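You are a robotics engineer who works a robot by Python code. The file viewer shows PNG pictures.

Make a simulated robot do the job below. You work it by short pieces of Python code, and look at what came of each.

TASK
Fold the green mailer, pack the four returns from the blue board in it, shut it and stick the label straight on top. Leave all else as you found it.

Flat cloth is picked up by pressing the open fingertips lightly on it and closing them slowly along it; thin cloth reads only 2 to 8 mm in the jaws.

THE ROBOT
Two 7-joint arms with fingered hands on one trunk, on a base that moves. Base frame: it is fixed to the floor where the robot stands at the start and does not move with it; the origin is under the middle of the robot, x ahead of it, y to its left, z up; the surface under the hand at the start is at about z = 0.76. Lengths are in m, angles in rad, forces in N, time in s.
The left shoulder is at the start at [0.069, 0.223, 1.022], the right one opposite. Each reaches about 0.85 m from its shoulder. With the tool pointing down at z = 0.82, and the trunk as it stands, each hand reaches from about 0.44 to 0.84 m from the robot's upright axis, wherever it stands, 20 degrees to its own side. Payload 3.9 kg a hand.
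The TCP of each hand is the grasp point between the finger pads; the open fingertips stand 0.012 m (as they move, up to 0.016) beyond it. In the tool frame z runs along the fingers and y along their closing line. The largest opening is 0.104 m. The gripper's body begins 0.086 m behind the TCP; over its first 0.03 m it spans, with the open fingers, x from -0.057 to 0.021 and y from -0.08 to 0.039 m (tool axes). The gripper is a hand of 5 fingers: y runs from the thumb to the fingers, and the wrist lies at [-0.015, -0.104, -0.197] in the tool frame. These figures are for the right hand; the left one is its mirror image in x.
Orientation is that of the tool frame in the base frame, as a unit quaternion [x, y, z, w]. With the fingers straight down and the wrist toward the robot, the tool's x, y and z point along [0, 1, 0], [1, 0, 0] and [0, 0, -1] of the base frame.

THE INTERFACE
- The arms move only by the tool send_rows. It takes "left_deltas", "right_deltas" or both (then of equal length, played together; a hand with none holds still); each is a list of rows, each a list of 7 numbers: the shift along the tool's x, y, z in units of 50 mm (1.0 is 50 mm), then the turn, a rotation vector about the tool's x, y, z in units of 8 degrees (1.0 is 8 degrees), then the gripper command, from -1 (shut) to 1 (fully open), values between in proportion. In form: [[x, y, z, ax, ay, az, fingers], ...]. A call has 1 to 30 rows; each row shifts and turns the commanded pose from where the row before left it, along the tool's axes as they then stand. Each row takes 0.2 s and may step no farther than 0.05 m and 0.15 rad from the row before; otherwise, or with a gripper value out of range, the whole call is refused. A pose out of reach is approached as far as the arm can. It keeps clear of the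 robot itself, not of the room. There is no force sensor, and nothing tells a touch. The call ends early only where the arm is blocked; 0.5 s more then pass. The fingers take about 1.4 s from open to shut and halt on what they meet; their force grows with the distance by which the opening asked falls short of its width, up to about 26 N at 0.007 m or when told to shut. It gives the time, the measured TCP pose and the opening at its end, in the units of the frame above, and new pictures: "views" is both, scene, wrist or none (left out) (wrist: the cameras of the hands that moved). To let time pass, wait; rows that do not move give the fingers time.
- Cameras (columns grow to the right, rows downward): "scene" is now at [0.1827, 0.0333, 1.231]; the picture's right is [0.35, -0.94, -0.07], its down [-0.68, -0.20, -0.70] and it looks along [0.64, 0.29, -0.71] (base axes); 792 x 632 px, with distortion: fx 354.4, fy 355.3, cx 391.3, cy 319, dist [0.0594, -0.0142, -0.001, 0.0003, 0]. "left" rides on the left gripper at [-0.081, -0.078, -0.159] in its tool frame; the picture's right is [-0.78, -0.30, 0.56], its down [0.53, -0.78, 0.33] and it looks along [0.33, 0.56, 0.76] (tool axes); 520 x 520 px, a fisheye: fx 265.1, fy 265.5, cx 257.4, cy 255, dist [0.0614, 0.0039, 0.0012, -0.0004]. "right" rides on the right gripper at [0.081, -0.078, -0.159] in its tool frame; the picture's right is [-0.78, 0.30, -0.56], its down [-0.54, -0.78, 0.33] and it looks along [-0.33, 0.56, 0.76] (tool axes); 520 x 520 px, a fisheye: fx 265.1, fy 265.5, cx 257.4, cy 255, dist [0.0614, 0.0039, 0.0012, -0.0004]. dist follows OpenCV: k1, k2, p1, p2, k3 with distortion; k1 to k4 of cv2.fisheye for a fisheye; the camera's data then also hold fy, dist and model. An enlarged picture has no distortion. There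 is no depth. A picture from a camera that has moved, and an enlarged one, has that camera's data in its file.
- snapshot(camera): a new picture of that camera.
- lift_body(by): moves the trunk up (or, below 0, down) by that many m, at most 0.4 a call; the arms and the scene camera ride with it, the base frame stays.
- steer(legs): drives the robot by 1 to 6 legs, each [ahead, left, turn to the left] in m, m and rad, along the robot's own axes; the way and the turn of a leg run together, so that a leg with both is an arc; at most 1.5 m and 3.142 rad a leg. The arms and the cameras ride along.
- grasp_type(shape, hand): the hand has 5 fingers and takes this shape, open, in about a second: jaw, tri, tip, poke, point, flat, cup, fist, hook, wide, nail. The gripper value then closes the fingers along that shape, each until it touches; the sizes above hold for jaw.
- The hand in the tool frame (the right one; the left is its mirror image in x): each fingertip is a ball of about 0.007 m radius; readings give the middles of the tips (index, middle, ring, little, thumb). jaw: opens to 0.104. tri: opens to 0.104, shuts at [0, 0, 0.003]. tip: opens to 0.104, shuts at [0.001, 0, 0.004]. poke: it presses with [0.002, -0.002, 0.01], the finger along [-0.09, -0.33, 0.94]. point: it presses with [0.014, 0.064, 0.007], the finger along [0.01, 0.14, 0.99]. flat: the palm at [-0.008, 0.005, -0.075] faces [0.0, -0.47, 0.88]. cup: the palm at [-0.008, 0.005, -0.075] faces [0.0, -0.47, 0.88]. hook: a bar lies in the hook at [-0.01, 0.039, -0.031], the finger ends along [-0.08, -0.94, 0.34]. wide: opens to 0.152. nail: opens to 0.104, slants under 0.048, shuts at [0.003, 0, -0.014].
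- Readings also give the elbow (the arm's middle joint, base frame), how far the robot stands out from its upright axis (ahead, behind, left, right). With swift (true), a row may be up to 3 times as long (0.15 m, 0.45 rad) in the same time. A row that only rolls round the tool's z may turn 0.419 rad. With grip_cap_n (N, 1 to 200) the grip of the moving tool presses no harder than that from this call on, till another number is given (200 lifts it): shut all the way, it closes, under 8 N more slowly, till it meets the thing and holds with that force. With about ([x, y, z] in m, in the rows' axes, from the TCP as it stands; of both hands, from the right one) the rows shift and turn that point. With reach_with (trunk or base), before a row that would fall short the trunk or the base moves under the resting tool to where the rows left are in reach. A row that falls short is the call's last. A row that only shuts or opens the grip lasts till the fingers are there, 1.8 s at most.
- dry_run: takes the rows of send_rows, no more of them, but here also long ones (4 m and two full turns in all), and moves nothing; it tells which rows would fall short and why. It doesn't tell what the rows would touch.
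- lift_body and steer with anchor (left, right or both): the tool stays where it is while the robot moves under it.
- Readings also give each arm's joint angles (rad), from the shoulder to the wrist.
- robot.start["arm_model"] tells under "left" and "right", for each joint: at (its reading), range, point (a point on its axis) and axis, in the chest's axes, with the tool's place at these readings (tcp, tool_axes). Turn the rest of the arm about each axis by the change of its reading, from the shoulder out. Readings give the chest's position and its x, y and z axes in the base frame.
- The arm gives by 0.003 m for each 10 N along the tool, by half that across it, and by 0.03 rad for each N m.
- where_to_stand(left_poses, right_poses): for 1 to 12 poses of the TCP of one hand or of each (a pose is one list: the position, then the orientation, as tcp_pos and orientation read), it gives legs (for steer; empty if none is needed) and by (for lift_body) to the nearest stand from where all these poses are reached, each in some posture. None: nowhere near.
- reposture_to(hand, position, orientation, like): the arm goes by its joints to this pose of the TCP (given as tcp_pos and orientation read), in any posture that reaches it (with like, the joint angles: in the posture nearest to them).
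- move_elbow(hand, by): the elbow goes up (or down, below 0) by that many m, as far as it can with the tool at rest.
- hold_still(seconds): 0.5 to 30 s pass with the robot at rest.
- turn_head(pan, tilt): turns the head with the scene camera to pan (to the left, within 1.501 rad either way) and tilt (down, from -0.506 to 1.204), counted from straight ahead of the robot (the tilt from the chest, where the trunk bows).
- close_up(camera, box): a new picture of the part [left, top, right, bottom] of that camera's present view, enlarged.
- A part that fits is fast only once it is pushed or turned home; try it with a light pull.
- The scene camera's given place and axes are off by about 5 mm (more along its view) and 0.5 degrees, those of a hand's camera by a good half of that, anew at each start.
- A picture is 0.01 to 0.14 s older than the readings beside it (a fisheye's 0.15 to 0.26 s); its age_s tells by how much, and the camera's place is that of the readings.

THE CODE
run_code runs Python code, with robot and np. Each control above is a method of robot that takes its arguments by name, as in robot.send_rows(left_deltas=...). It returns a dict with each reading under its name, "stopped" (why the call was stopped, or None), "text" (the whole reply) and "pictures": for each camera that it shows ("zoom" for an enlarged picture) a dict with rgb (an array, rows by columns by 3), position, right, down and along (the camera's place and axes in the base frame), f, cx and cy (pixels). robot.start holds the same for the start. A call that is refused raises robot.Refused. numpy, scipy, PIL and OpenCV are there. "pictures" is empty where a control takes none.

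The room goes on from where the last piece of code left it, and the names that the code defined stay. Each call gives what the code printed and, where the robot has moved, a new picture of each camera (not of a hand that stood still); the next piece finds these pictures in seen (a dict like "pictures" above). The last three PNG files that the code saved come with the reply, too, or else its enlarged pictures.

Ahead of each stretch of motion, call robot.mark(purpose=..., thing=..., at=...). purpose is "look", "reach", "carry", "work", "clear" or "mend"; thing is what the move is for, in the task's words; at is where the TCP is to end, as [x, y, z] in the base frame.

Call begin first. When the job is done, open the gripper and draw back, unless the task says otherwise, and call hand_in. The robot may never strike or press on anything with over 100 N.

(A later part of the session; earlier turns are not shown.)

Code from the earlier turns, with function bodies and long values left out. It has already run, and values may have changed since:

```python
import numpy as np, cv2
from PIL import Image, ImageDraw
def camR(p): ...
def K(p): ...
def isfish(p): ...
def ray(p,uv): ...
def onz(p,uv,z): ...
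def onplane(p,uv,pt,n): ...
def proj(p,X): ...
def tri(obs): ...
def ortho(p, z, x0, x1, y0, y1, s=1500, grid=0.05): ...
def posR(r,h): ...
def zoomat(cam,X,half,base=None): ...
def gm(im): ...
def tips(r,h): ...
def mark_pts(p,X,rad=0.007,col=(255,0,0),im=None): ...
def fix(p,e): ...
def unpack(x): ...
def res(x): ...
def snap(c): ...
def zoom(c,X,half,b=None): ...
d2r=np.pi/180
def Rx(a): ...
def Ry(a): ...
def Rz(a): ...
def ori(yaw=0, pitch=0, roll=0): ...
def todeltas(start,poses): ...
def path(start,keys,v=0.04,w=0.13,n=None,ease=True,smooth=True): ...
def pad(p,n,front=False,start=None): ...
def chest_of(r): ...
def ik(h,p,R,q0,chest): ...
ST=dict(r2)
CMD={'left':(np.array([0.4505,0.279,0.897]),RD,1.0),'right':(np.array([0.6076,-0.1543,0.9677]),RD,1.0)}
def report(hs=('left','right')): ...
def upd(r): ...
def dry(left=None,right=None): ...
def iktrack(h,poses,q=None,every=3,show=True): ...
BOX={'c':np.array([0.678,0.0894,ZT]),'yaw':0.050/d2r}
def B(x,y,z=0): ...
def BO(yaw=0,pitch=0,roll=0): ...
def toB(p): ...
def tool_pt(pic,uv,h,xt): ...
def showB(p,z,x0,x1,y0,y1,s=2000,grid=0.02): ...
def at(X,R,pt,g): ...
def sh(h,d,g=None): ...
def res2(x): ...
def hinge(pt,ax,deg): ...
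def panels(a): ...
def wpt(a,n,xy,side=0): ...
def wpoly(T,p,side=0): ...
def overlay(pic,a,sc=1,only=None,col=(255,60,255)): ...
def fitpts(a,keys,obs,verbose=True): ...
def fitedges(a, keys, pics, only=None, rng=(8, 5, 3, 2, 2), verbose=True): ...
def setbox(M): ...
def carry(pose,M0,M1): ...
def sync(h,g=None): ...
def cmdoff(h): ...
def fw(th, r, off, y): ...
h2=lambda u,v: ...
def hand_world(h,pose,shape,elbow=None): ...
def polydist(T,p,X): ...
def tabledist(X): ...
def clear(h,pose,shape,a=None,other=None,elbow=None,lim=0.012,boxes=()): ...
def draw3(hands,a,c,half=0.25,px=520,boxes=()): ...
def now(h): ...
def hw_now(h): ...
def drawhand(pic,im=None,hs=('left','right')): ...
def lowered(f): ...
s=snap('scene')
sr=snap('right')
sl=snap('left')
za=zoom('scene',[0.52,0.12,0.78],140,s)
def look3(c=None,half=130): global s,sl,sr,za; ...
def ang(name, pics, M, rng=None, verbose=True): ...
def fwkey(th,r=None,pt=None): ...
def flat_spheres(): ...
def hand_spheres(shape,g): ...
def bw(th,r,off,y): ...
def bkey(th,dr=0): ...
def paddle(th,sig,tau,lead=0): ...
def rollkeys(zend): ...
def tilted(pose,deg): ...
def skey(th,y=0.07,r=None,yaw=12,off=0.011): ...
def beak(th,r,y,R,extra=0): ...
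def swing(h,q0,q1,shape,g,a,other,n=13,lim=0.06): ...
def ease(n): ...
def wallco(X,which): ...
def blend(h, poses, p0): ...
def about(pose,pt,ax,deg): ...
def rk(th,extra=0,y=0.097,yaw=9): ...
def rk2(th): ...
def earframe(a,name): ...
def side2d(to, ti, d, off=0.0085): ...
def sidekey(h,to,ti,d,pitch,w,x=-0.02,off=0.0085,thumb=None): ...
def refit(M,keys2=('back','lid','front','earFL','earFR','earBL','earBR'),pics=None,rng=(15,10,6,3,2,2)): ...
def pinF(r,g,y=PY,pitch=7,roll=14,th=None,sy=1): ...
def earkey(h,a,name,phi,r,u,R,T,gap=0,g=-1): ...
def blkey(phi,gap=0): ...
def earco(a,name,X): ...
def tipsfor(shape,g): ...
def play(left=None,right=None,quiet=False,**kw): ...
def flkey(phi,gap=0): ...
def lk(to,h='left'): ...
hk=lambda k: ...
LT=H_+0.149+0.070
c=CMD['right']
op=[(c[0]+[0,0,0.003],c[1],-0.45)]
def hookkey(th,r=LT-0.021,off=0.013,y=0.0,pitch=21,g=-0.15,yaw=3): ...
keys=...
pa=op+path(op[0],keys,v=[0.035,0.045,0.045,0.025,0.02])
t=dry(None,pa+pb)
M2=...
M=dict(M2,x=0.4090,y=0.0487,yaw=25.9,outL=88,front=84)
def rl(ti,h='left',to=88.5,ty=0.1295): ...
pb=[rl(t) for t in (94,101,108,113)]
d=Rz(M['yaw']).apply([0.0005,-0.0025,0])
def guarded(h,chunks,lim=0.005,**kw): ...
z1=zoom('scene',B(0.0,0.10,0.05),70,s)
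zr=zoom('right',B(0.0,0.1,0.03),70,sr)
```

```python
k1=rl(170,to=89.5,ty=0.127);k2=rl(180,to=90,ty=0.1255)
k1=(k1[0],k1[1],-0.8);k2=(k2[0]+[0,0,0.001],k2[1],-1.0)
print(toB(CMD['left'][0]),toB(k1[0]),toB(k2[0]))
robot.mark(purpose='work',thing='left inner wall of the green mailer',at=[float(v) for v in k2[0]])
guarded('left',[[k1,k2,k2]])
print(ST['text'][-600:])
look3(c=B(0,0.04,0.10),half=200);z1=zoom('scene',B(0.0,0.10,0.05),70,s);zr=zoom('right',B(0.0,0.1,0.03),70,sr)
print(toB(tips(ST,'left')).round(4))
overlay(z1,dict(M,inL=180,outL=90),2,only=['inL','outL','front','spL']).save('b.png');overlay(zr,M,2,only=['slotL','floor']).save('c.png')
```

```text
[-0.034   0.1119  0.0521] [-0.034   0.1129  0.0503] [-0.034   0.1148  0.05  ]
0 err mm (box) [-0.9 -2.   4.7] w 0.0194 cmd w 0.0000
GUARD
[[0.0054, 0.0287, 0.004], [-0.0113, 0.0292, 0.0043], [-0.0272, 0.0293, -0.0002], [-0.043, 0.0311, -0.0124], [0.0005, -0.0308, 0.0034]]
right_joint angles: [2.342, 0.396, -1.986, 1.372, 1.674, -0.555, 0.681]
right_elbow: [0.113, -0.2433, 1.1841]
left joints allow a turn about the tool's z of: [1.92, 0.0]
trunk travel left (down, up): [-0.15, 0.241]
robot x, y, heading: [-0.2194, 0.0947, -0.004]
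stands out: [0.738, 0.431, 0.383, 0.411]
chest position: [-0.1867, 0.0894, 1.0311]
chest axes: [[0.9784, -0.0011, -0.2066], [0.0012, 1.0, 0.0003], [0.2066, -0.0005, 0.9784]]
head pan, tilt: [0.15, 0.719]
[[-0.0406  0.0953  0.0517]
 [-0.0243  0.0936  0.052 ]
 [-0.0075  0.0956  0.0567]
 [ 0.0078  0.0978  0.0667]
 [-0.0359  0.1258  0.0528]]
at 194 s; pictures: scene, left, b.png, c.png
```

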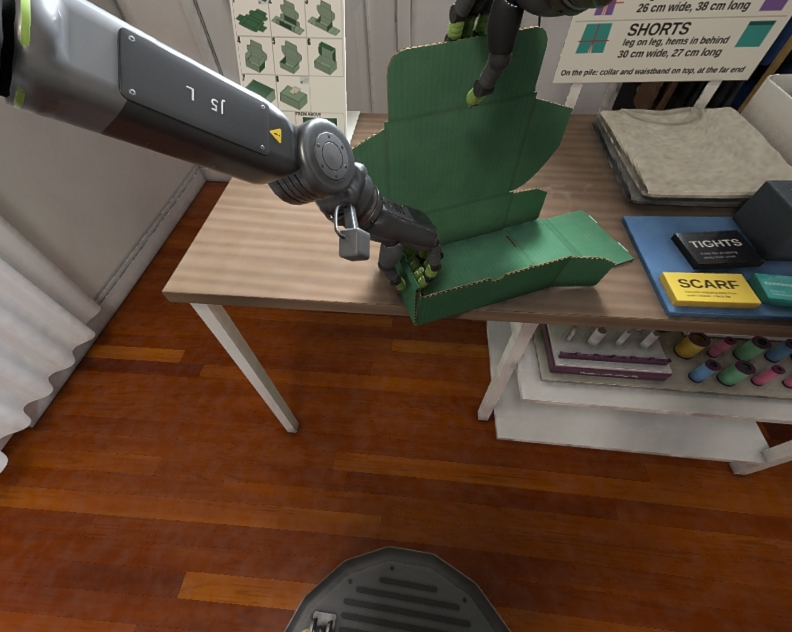

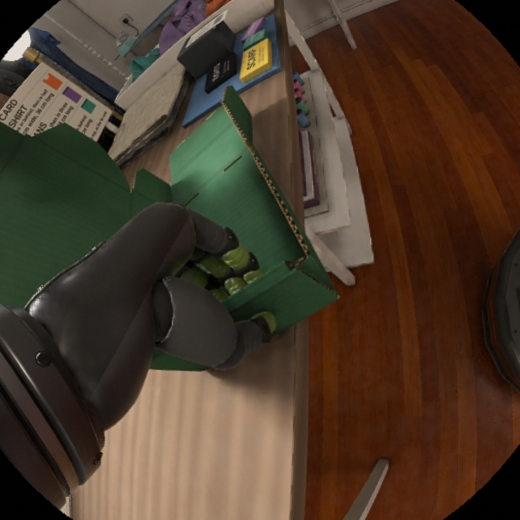

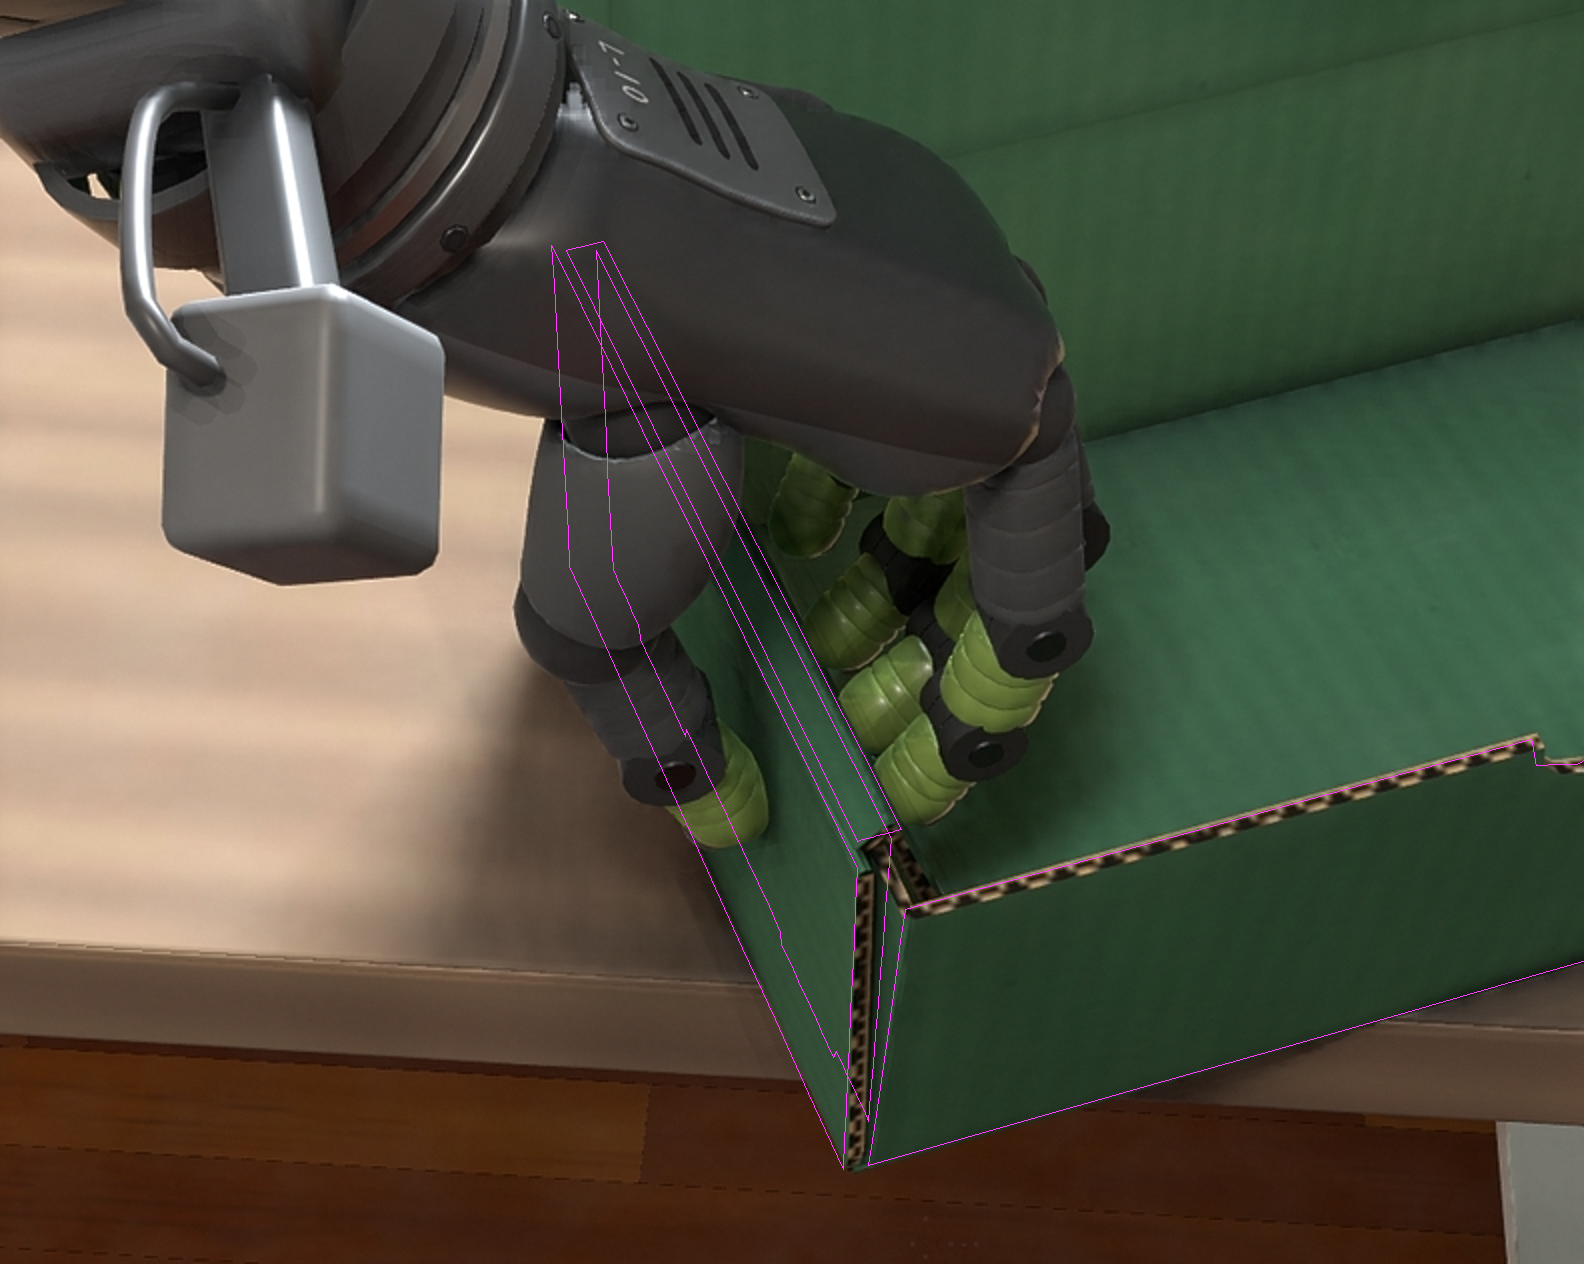

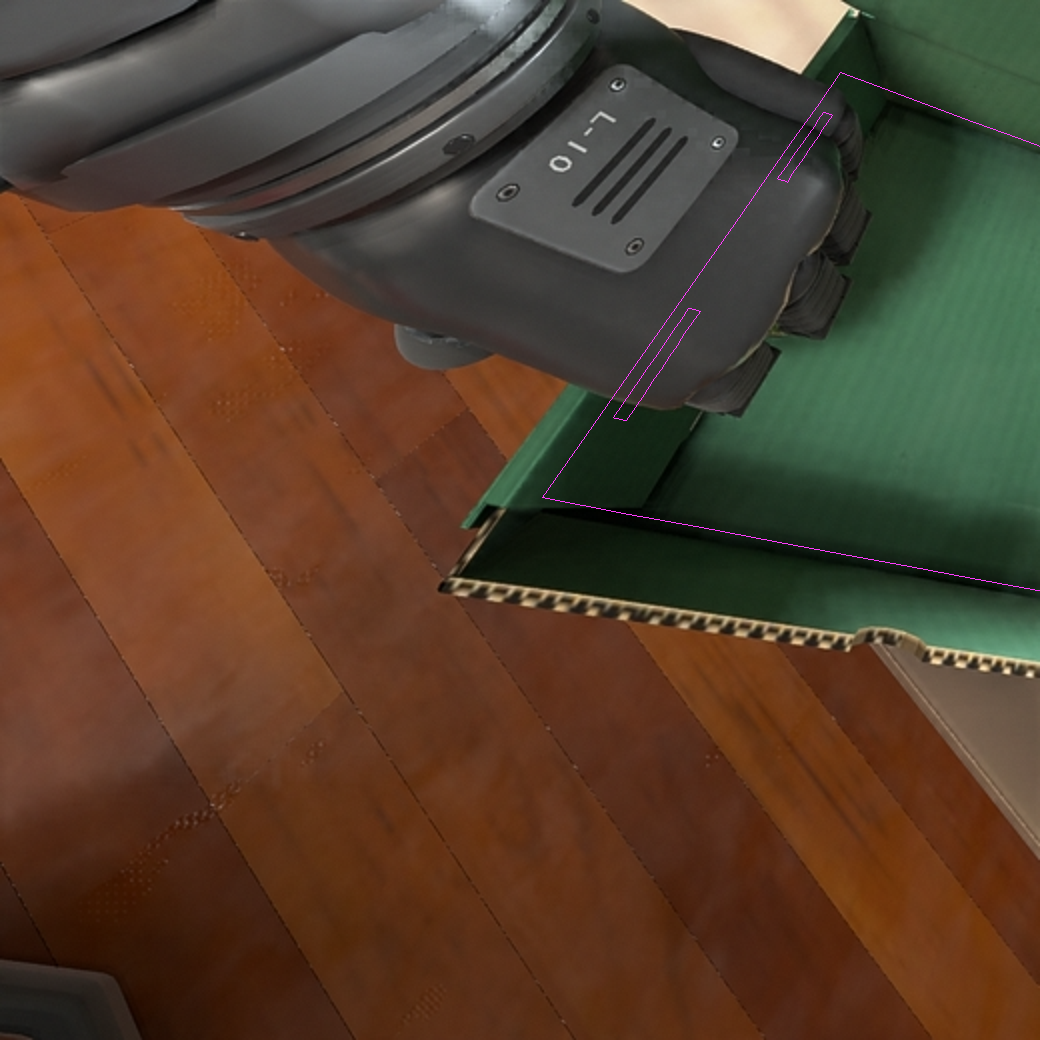

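```python
k3=(CMD['left'][0]+[0,0,0.0055]+Rz(M['yaw']).apply([0,-0.001,0]),BO(-90,7),-1.0)
robot.mark(purpose='work',thing='left inner wall of the green mailer',at=[float(v) for v in k3[0]])
guarded('left',[path(CMD['left'],[k3],n=3)+[k3]])
look3(c=B(0,0.04,0.10),half=200);z1=zoom('scene',B(0.0,0.10,0.05),70,s);zr=zoom('right',B(0.0,0.1,0.03),70,sr)
print(toB(tips(ST,'left')).round(4))
overlay(z1,dict(M,inL=180,outL=90),2,only=['outL','front','spL']).save('b.png');overlay(zr,M,2,only=['slotL','floor']).save('c.png')
```

```text
0 err mm (box) [-1.7 -0.3 -1.1] w 0.0177 cmd w 0.0000
[[-0.0435  0.0963  0.0525]
 [-0.0244  0.0949  0.0521]
 [-0.0078  0.0965  0.0568]
 [ 0.0071  0.0997  0.0676]
 [-0.0363  0.1249  0.0508]]
at 196 s; pictures: scene, left, b.png, c.png
```

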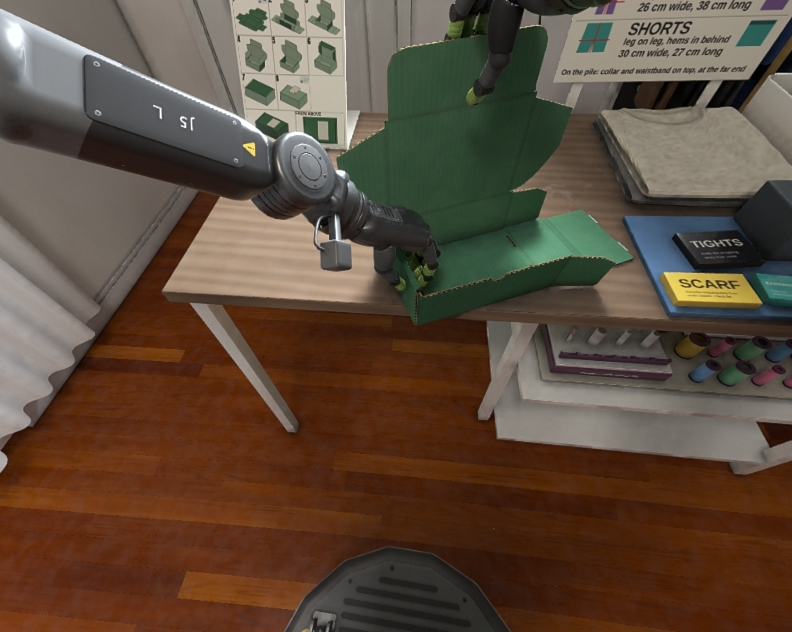

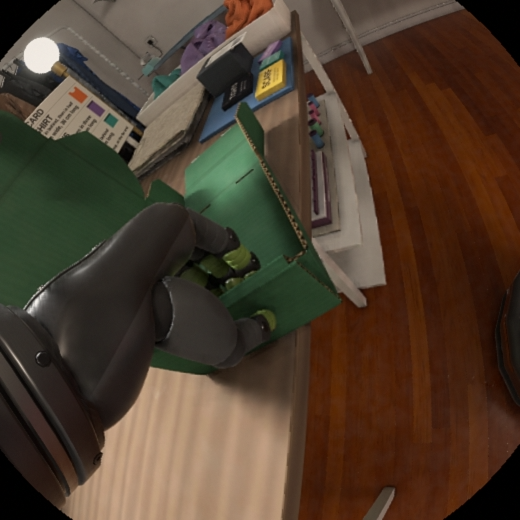

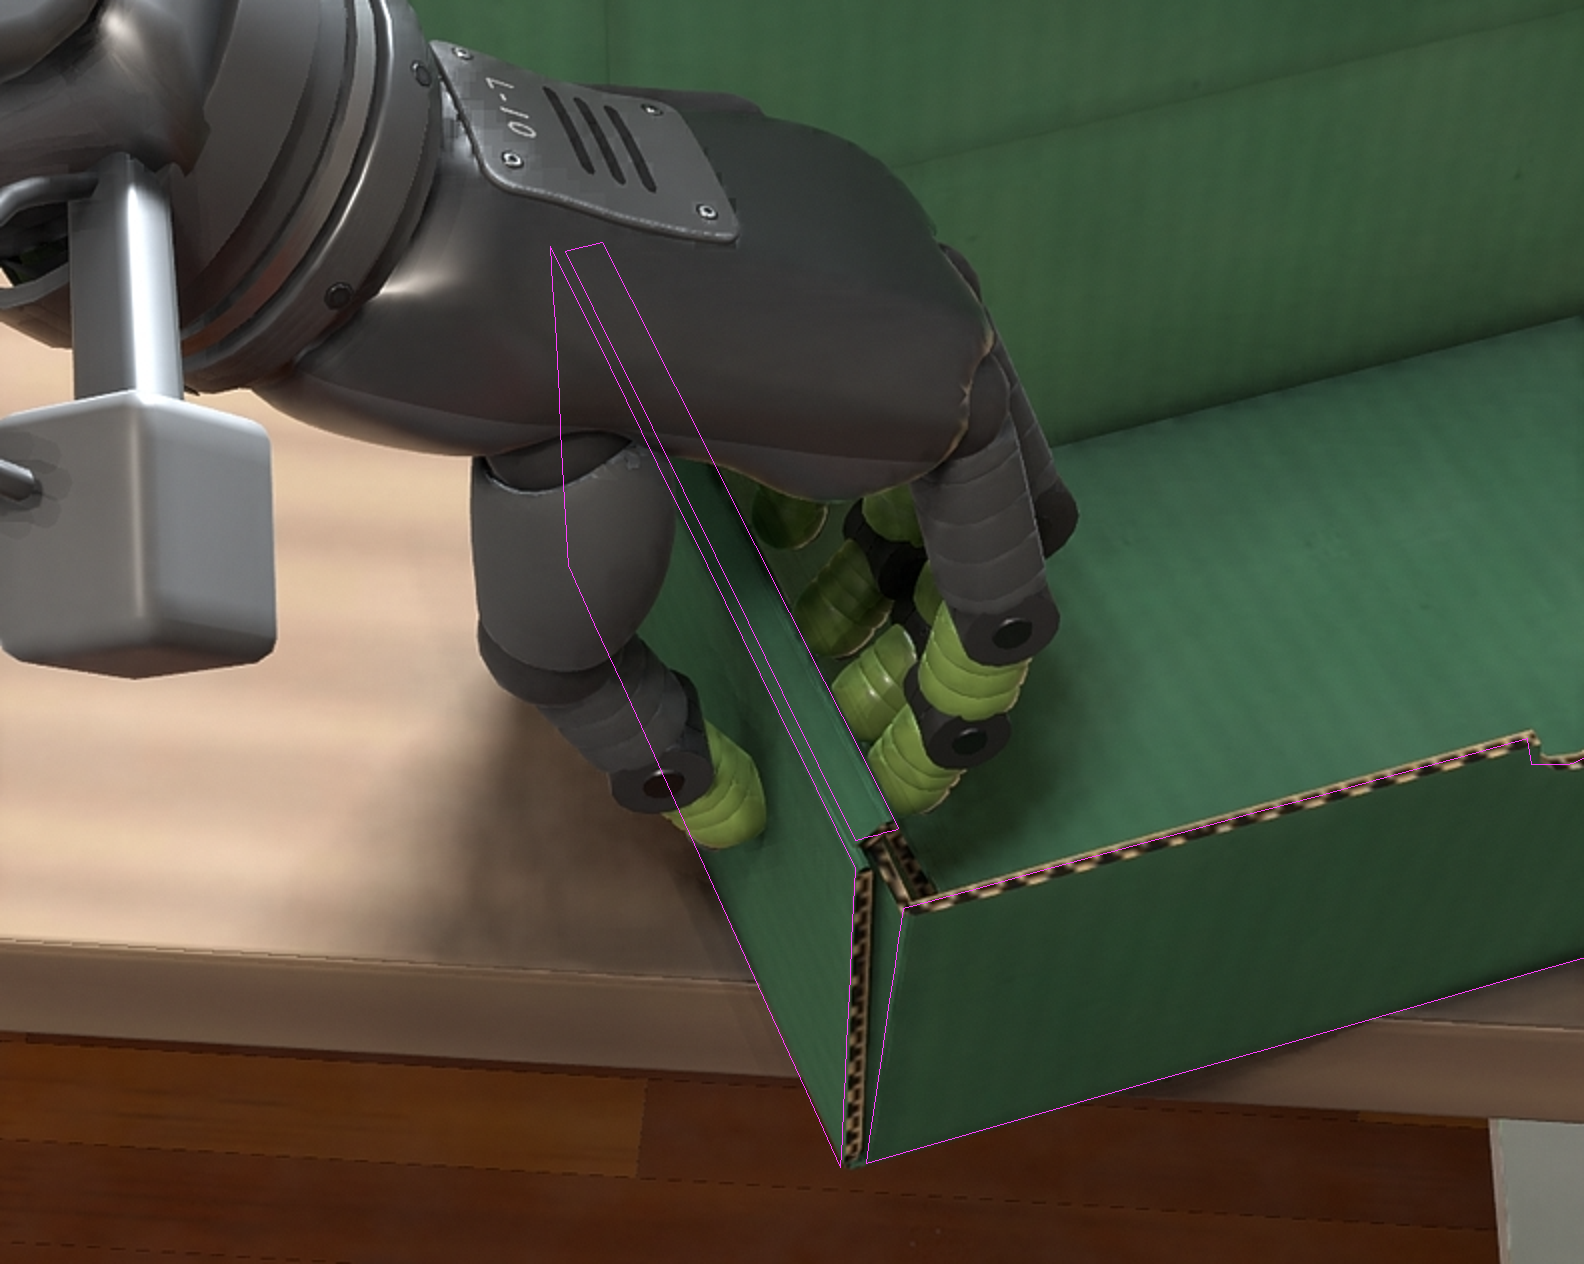

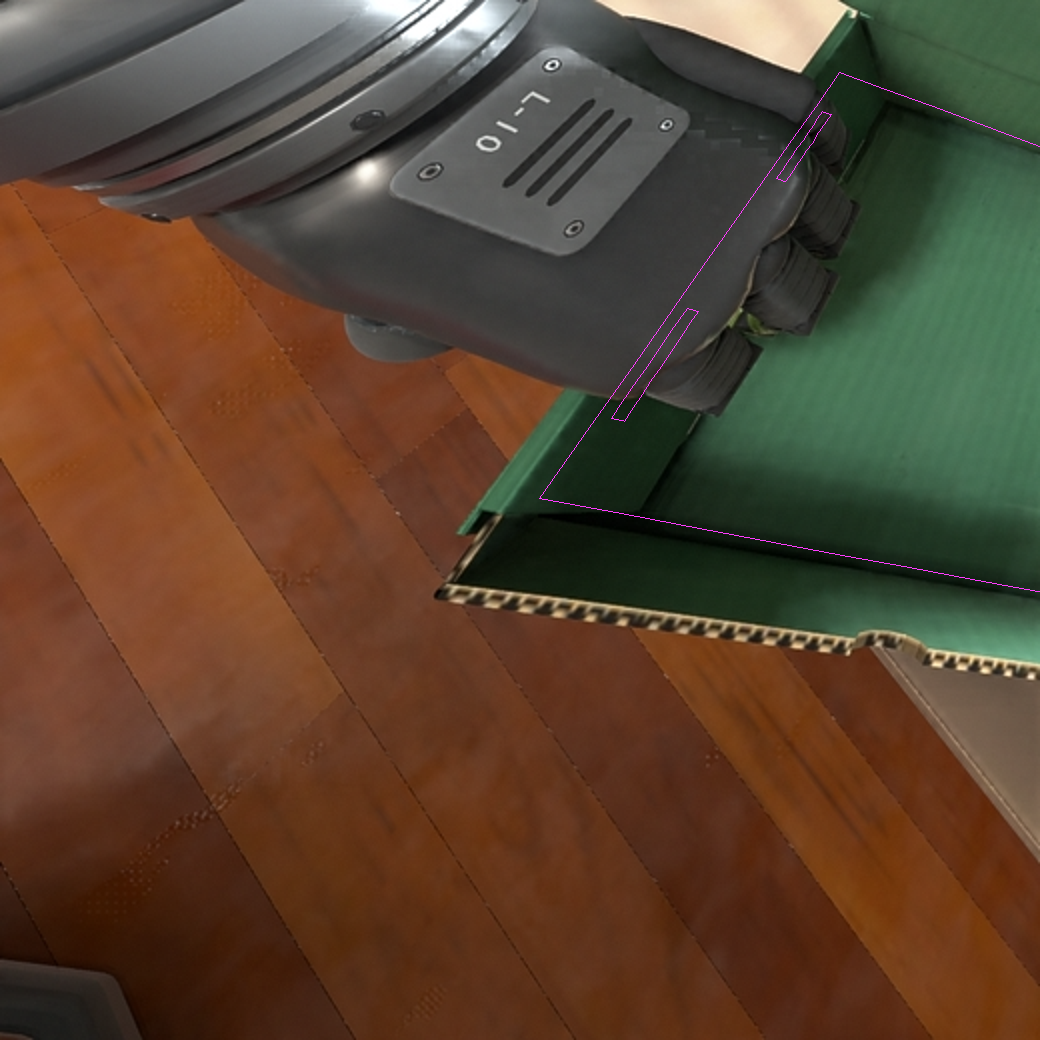

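```python
z1=zoom('scene',B(-0.075,0.112,0.075),22,s);z2=zoom('left',B(-0.072,0.112,0.08),30,sl);z3=zoom('right',B(-0.06,0.10,0.02),30,sr);z4=zoom('right',B(0.06,0.10,0.03),30,sr)
Image.fromarray(z1['rgb']).resize((1188,948),Image.BICUBIC).save('a.png')
Image.fromarray(z2['rgb']).resize((1040,1040),Image.BICUBIC).save('b.png')
f=lambda z:np.clip((z['rgb']/255.)**0.6*255,0,255).astype(np.uint8)
Image.fromarray(np.hstack([cv2.resize(f(z3),(900,900)),cv2.resize(f(z4),(900,900))])).save('c.png')
```

```text
at 196 s; pictures: a.png, b.png, c.png
```

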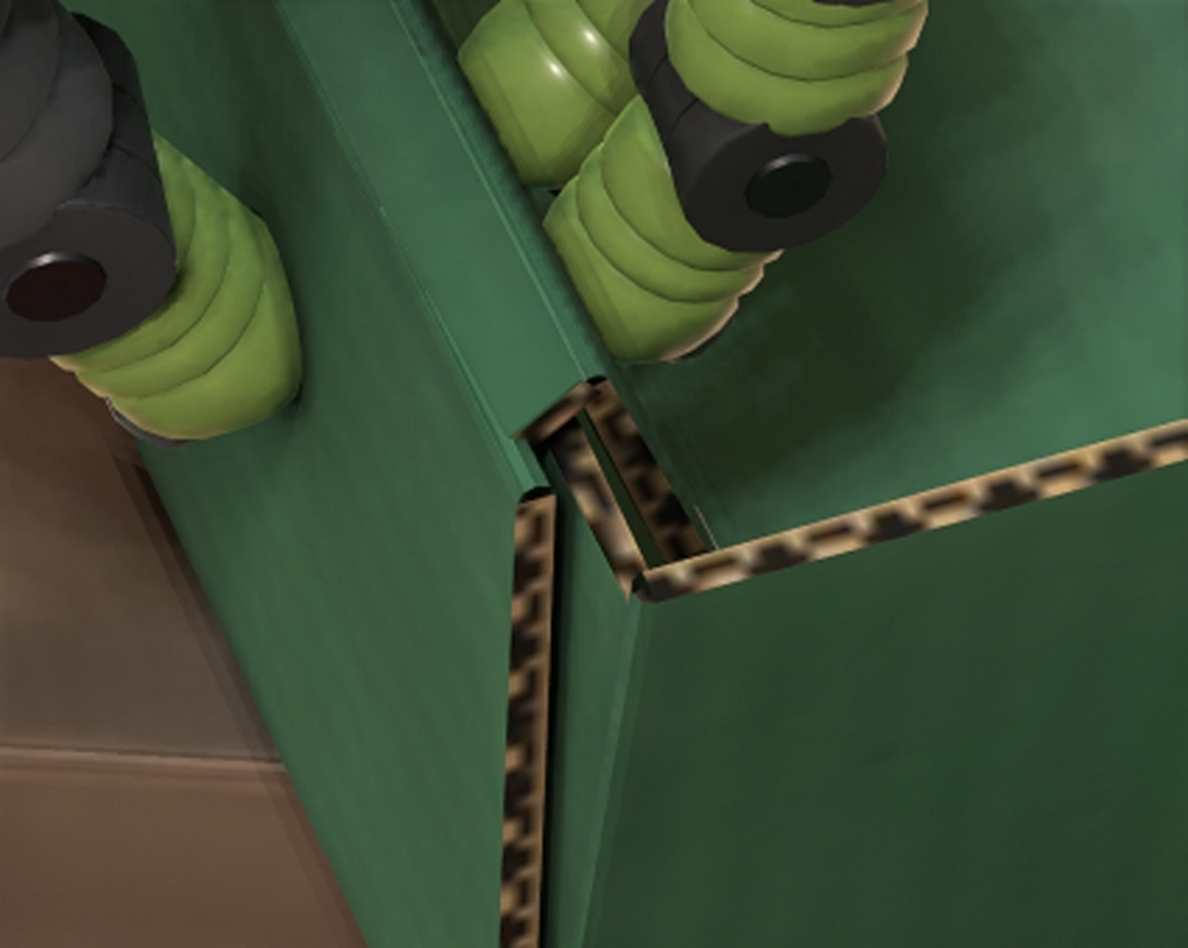

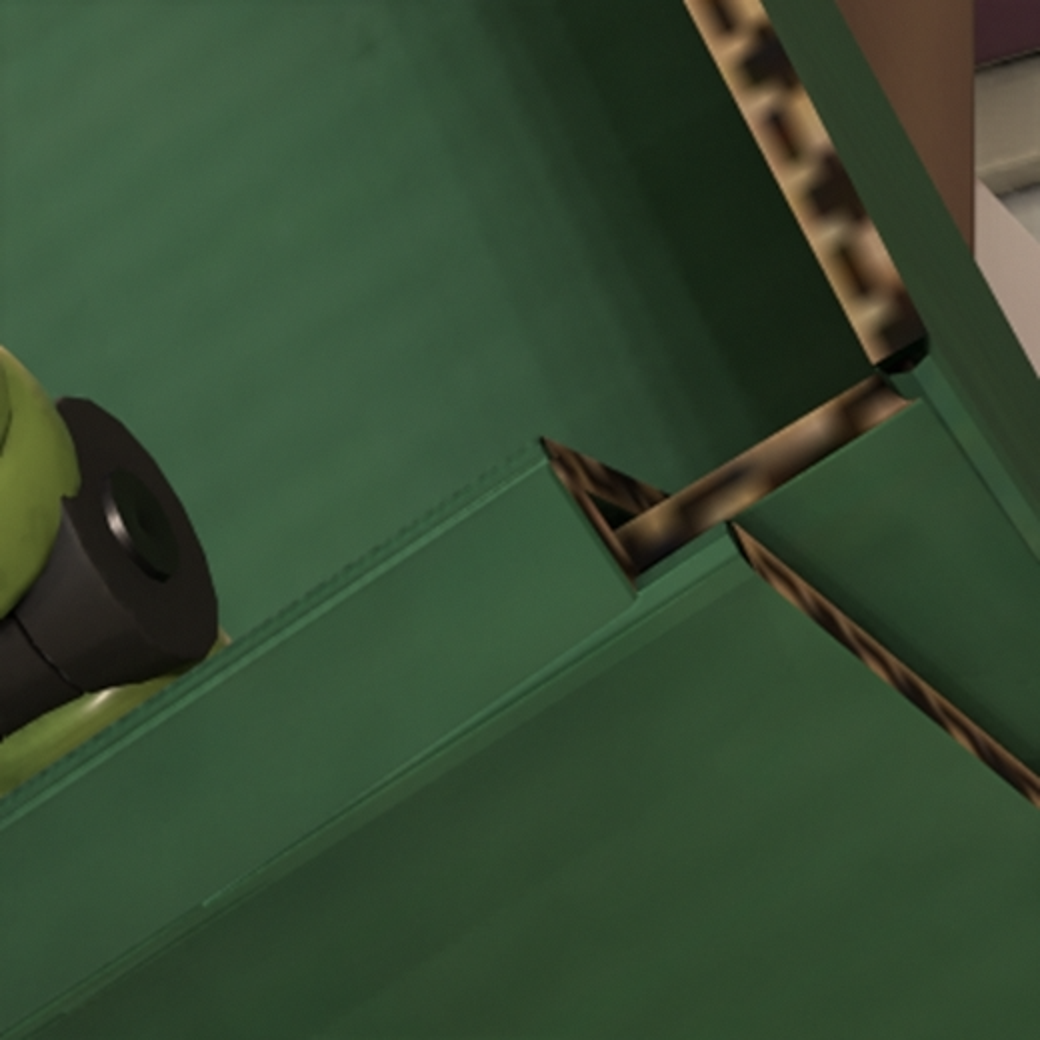

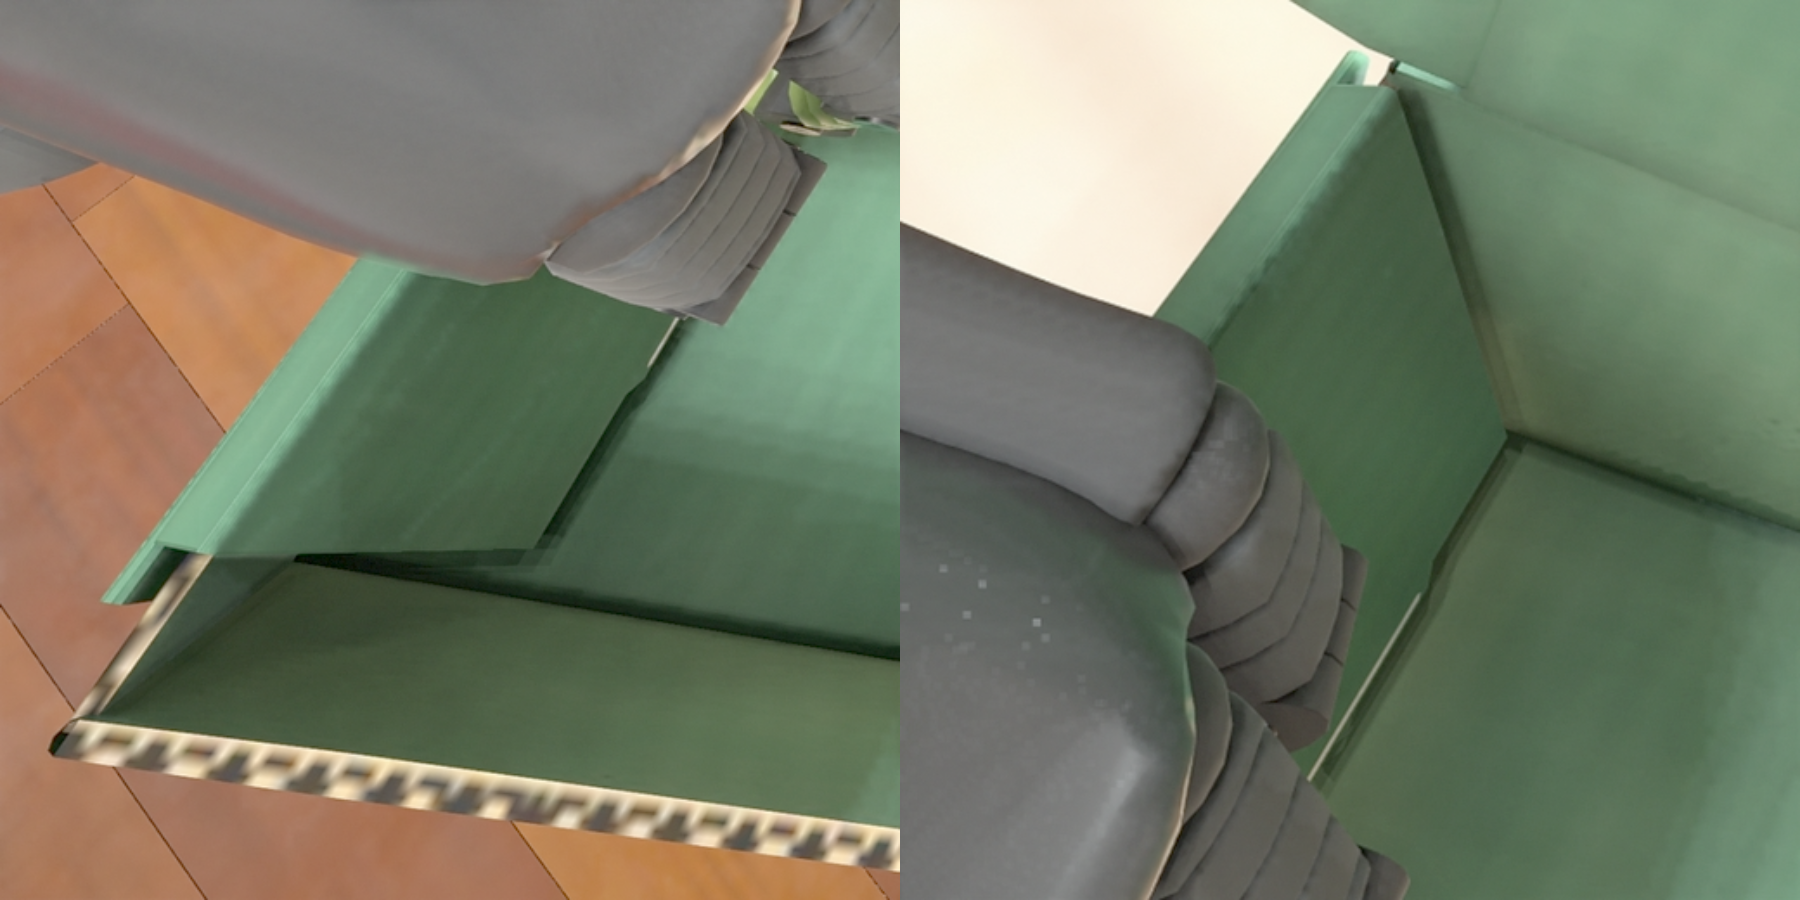

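```python
k0=(B(-0.035,0.1085,0.055),BO(-90,6),-0.40);k1=(B(-0.035,0.1065,0.029),BO(-90,3),-0.40);k2=(B(-0.035,0.1125,0.028),BO(-90,2),-1.0)
print(clear('left',k1,'jaw',dict(M,outL=90,inL=160),lim=0.006),'||',clear('left',(k2[0],k2[1],-0.8),'jaw',dict(M,outL=90,inL=180),lim=0.006))
robot.mark(purpose='work',thing='left inner wall of the green mailer',at=[float(v) for v in k2[0]])
ok=guarded('left',[[k0]+path(k0,[k1],n=4),path(k1,[k2],n=3)+[k2]],lim=0.007)
look3(c=B(0,0.04,0.10),half=200);z1=zoom('scene',B(0.0,0.10,0.05),70,s);zr=zoom('right',B(0.0,0.1,0.03),70,sr)
print(toB(tips(ST,'left')).round(4))
overlay(z1,dict(M,inL=180,outL=90),2,only=['outL','front','spL']).save('b.png');overlay(zr,M,2,only=['slotL','floor']).save('c.png')
```

```text
outL:t3 3 | inL:m3 -2,i3 -1,r3 1 || earFL:r3 -0,m3 1,i3 2 | earBL:l3 5 | outL:t3 -2 | inL:i3 2,m3 2,r3 3
0 err mm (box) [-1.8  0.7  0.1] w 0.0356 cmd w 0.0312
1 err mm (box) [-0.9  0.1  0.8] w 0.0179 cmd w 0.0000
[[-0.0438  0.096   0.0251]
 [-0.0262  0.0962  0.0258]
 [-0.0082  0.096   0.0306]
 [ 0.0065  0.0969  0.0417]
 [-0.0373  0.1213  0.0273]]
at 199 s; pictures: scene, left, b.png, c.png
```

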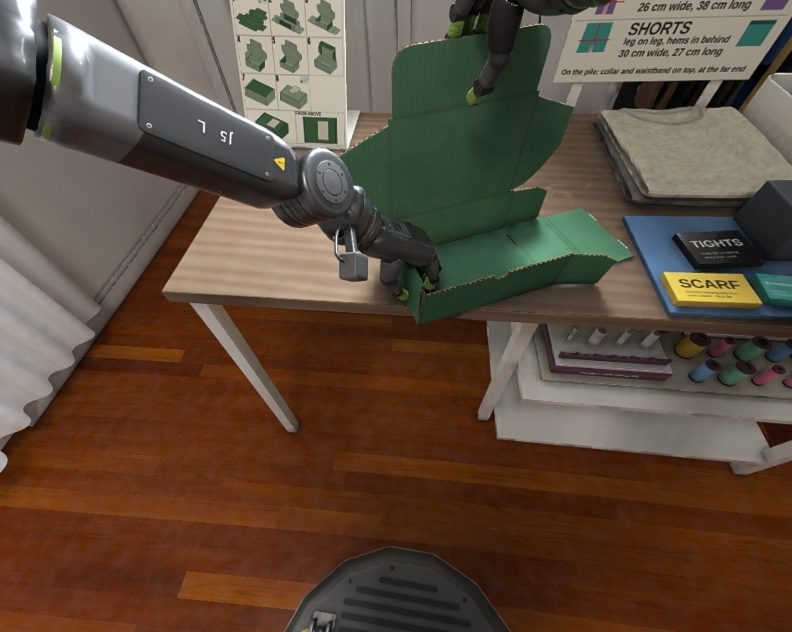

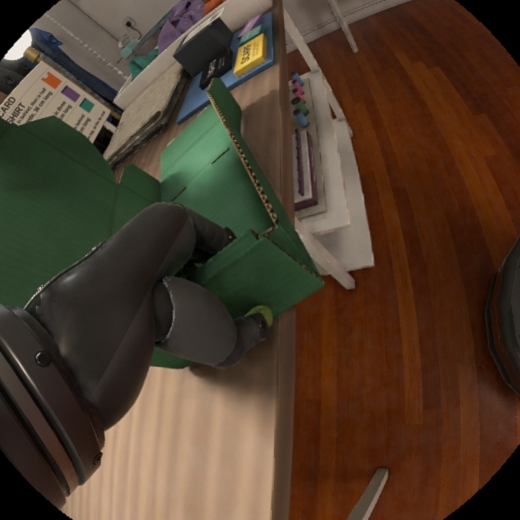

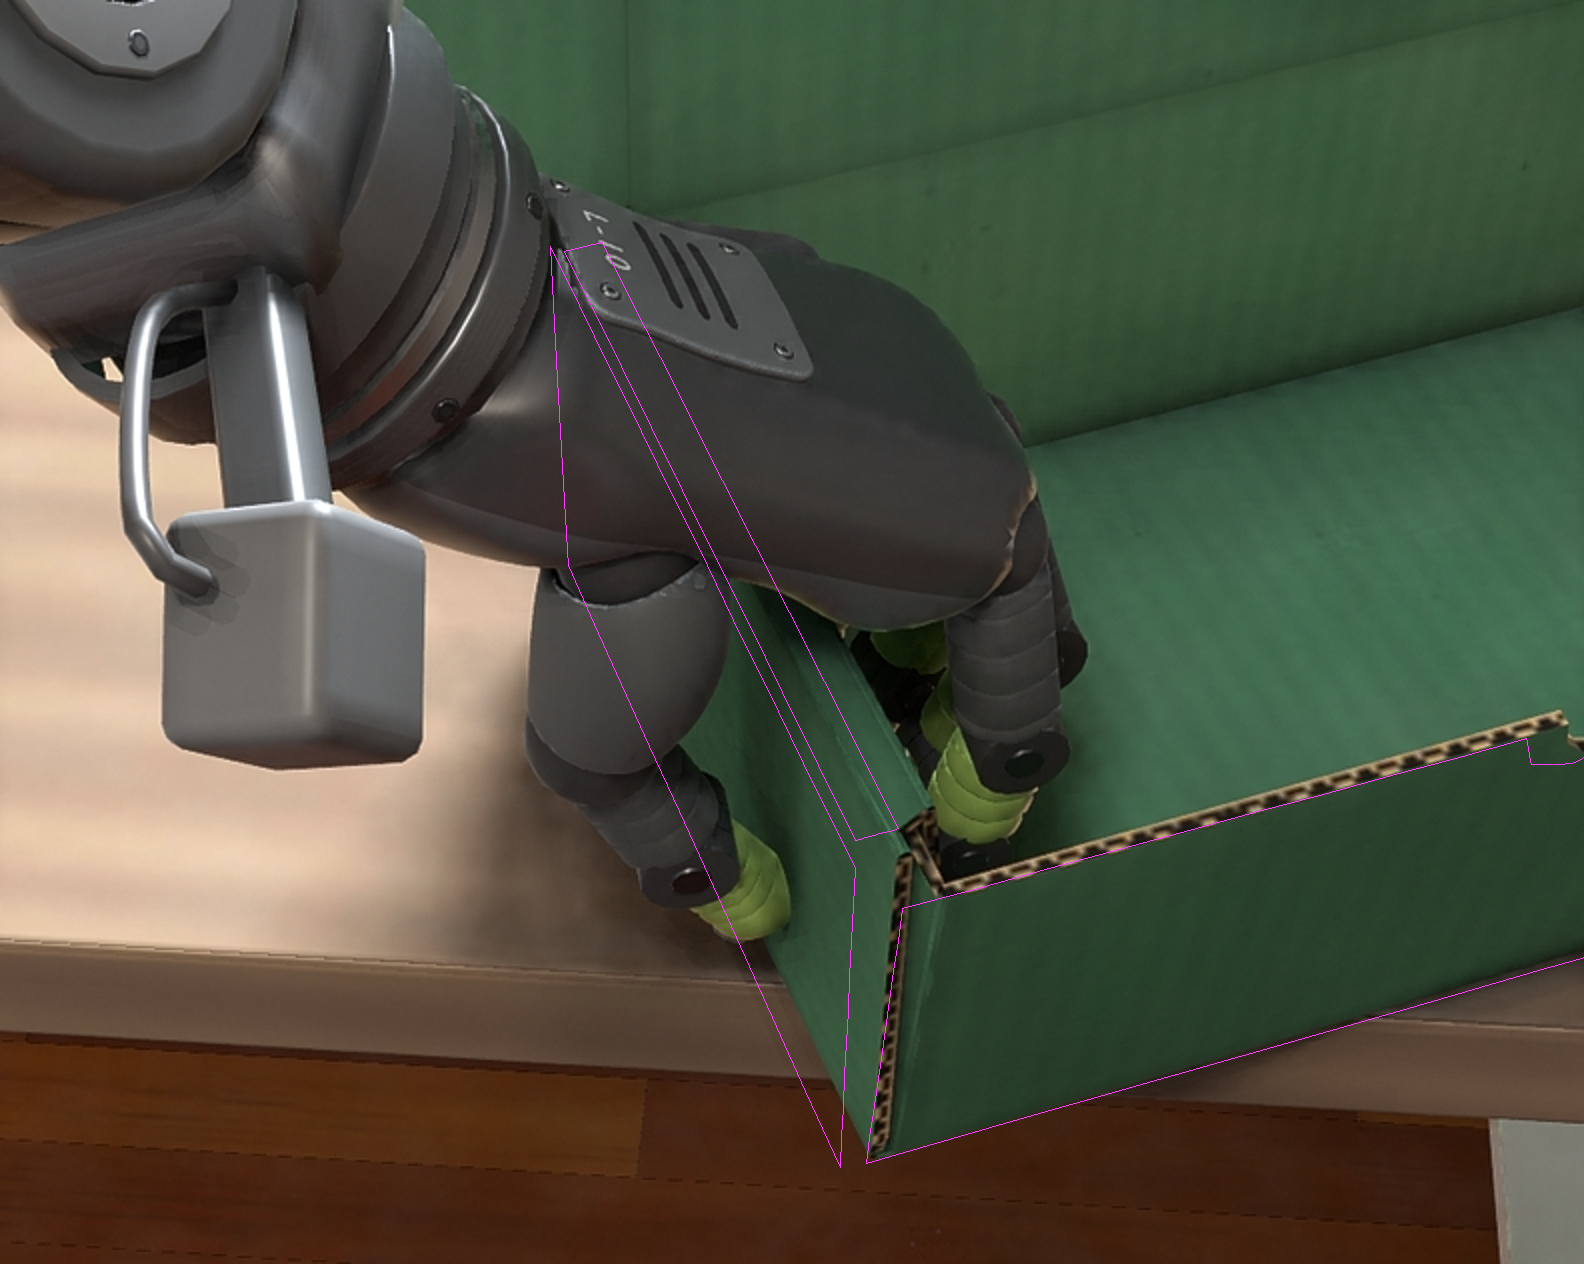

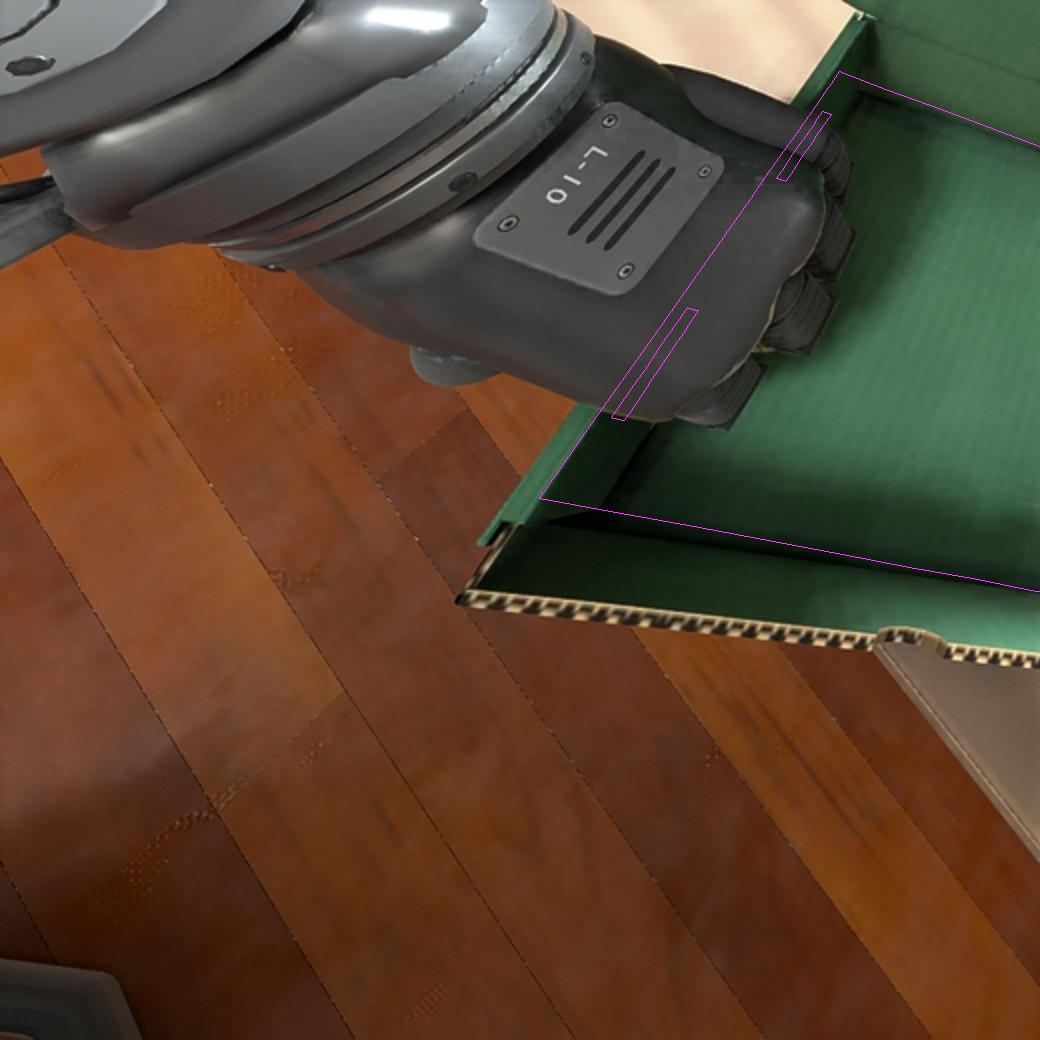

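```python
def lookfold(sy=1,cam='right'):
    global z1,z2,z3,z4
    b=sr if cam=='right' else sl;o='left' if cam=='right' else 'right'
    z1=zoom('scene',B(-0.075,sy*0.112,0.075),22,s);z2=zoom(o,B(-0.072,sy*0.112,0.08),30,sl if o=='left' else sr);z3=zoom(cam,B(-0.06,sy*0.10,0.02),30,b);z4=zoom(cam,B(0.06,sy*0.10,0.03),30,b)
    Image.fromarray(z1['rgb']).resize((1188,948),Image.BICUBIC).save('a.png')
    Image.fromarray(z2['rgb']).resize((1040,1040),Image.BICUBIC).save('b.png')
    Image.fromarray(np.hstack([cv2.resize(gam(z3),(900,900)),cv2.resize(gam(z4),(900,900))])).save('c.png')
gam=lambda z:np.clip((z['rgb']/255.)**0.6*255,0,255).astype(np.uint8)
lookfold()
```

```text
at 199 s; pictures: a.png, b.png, c.png
```

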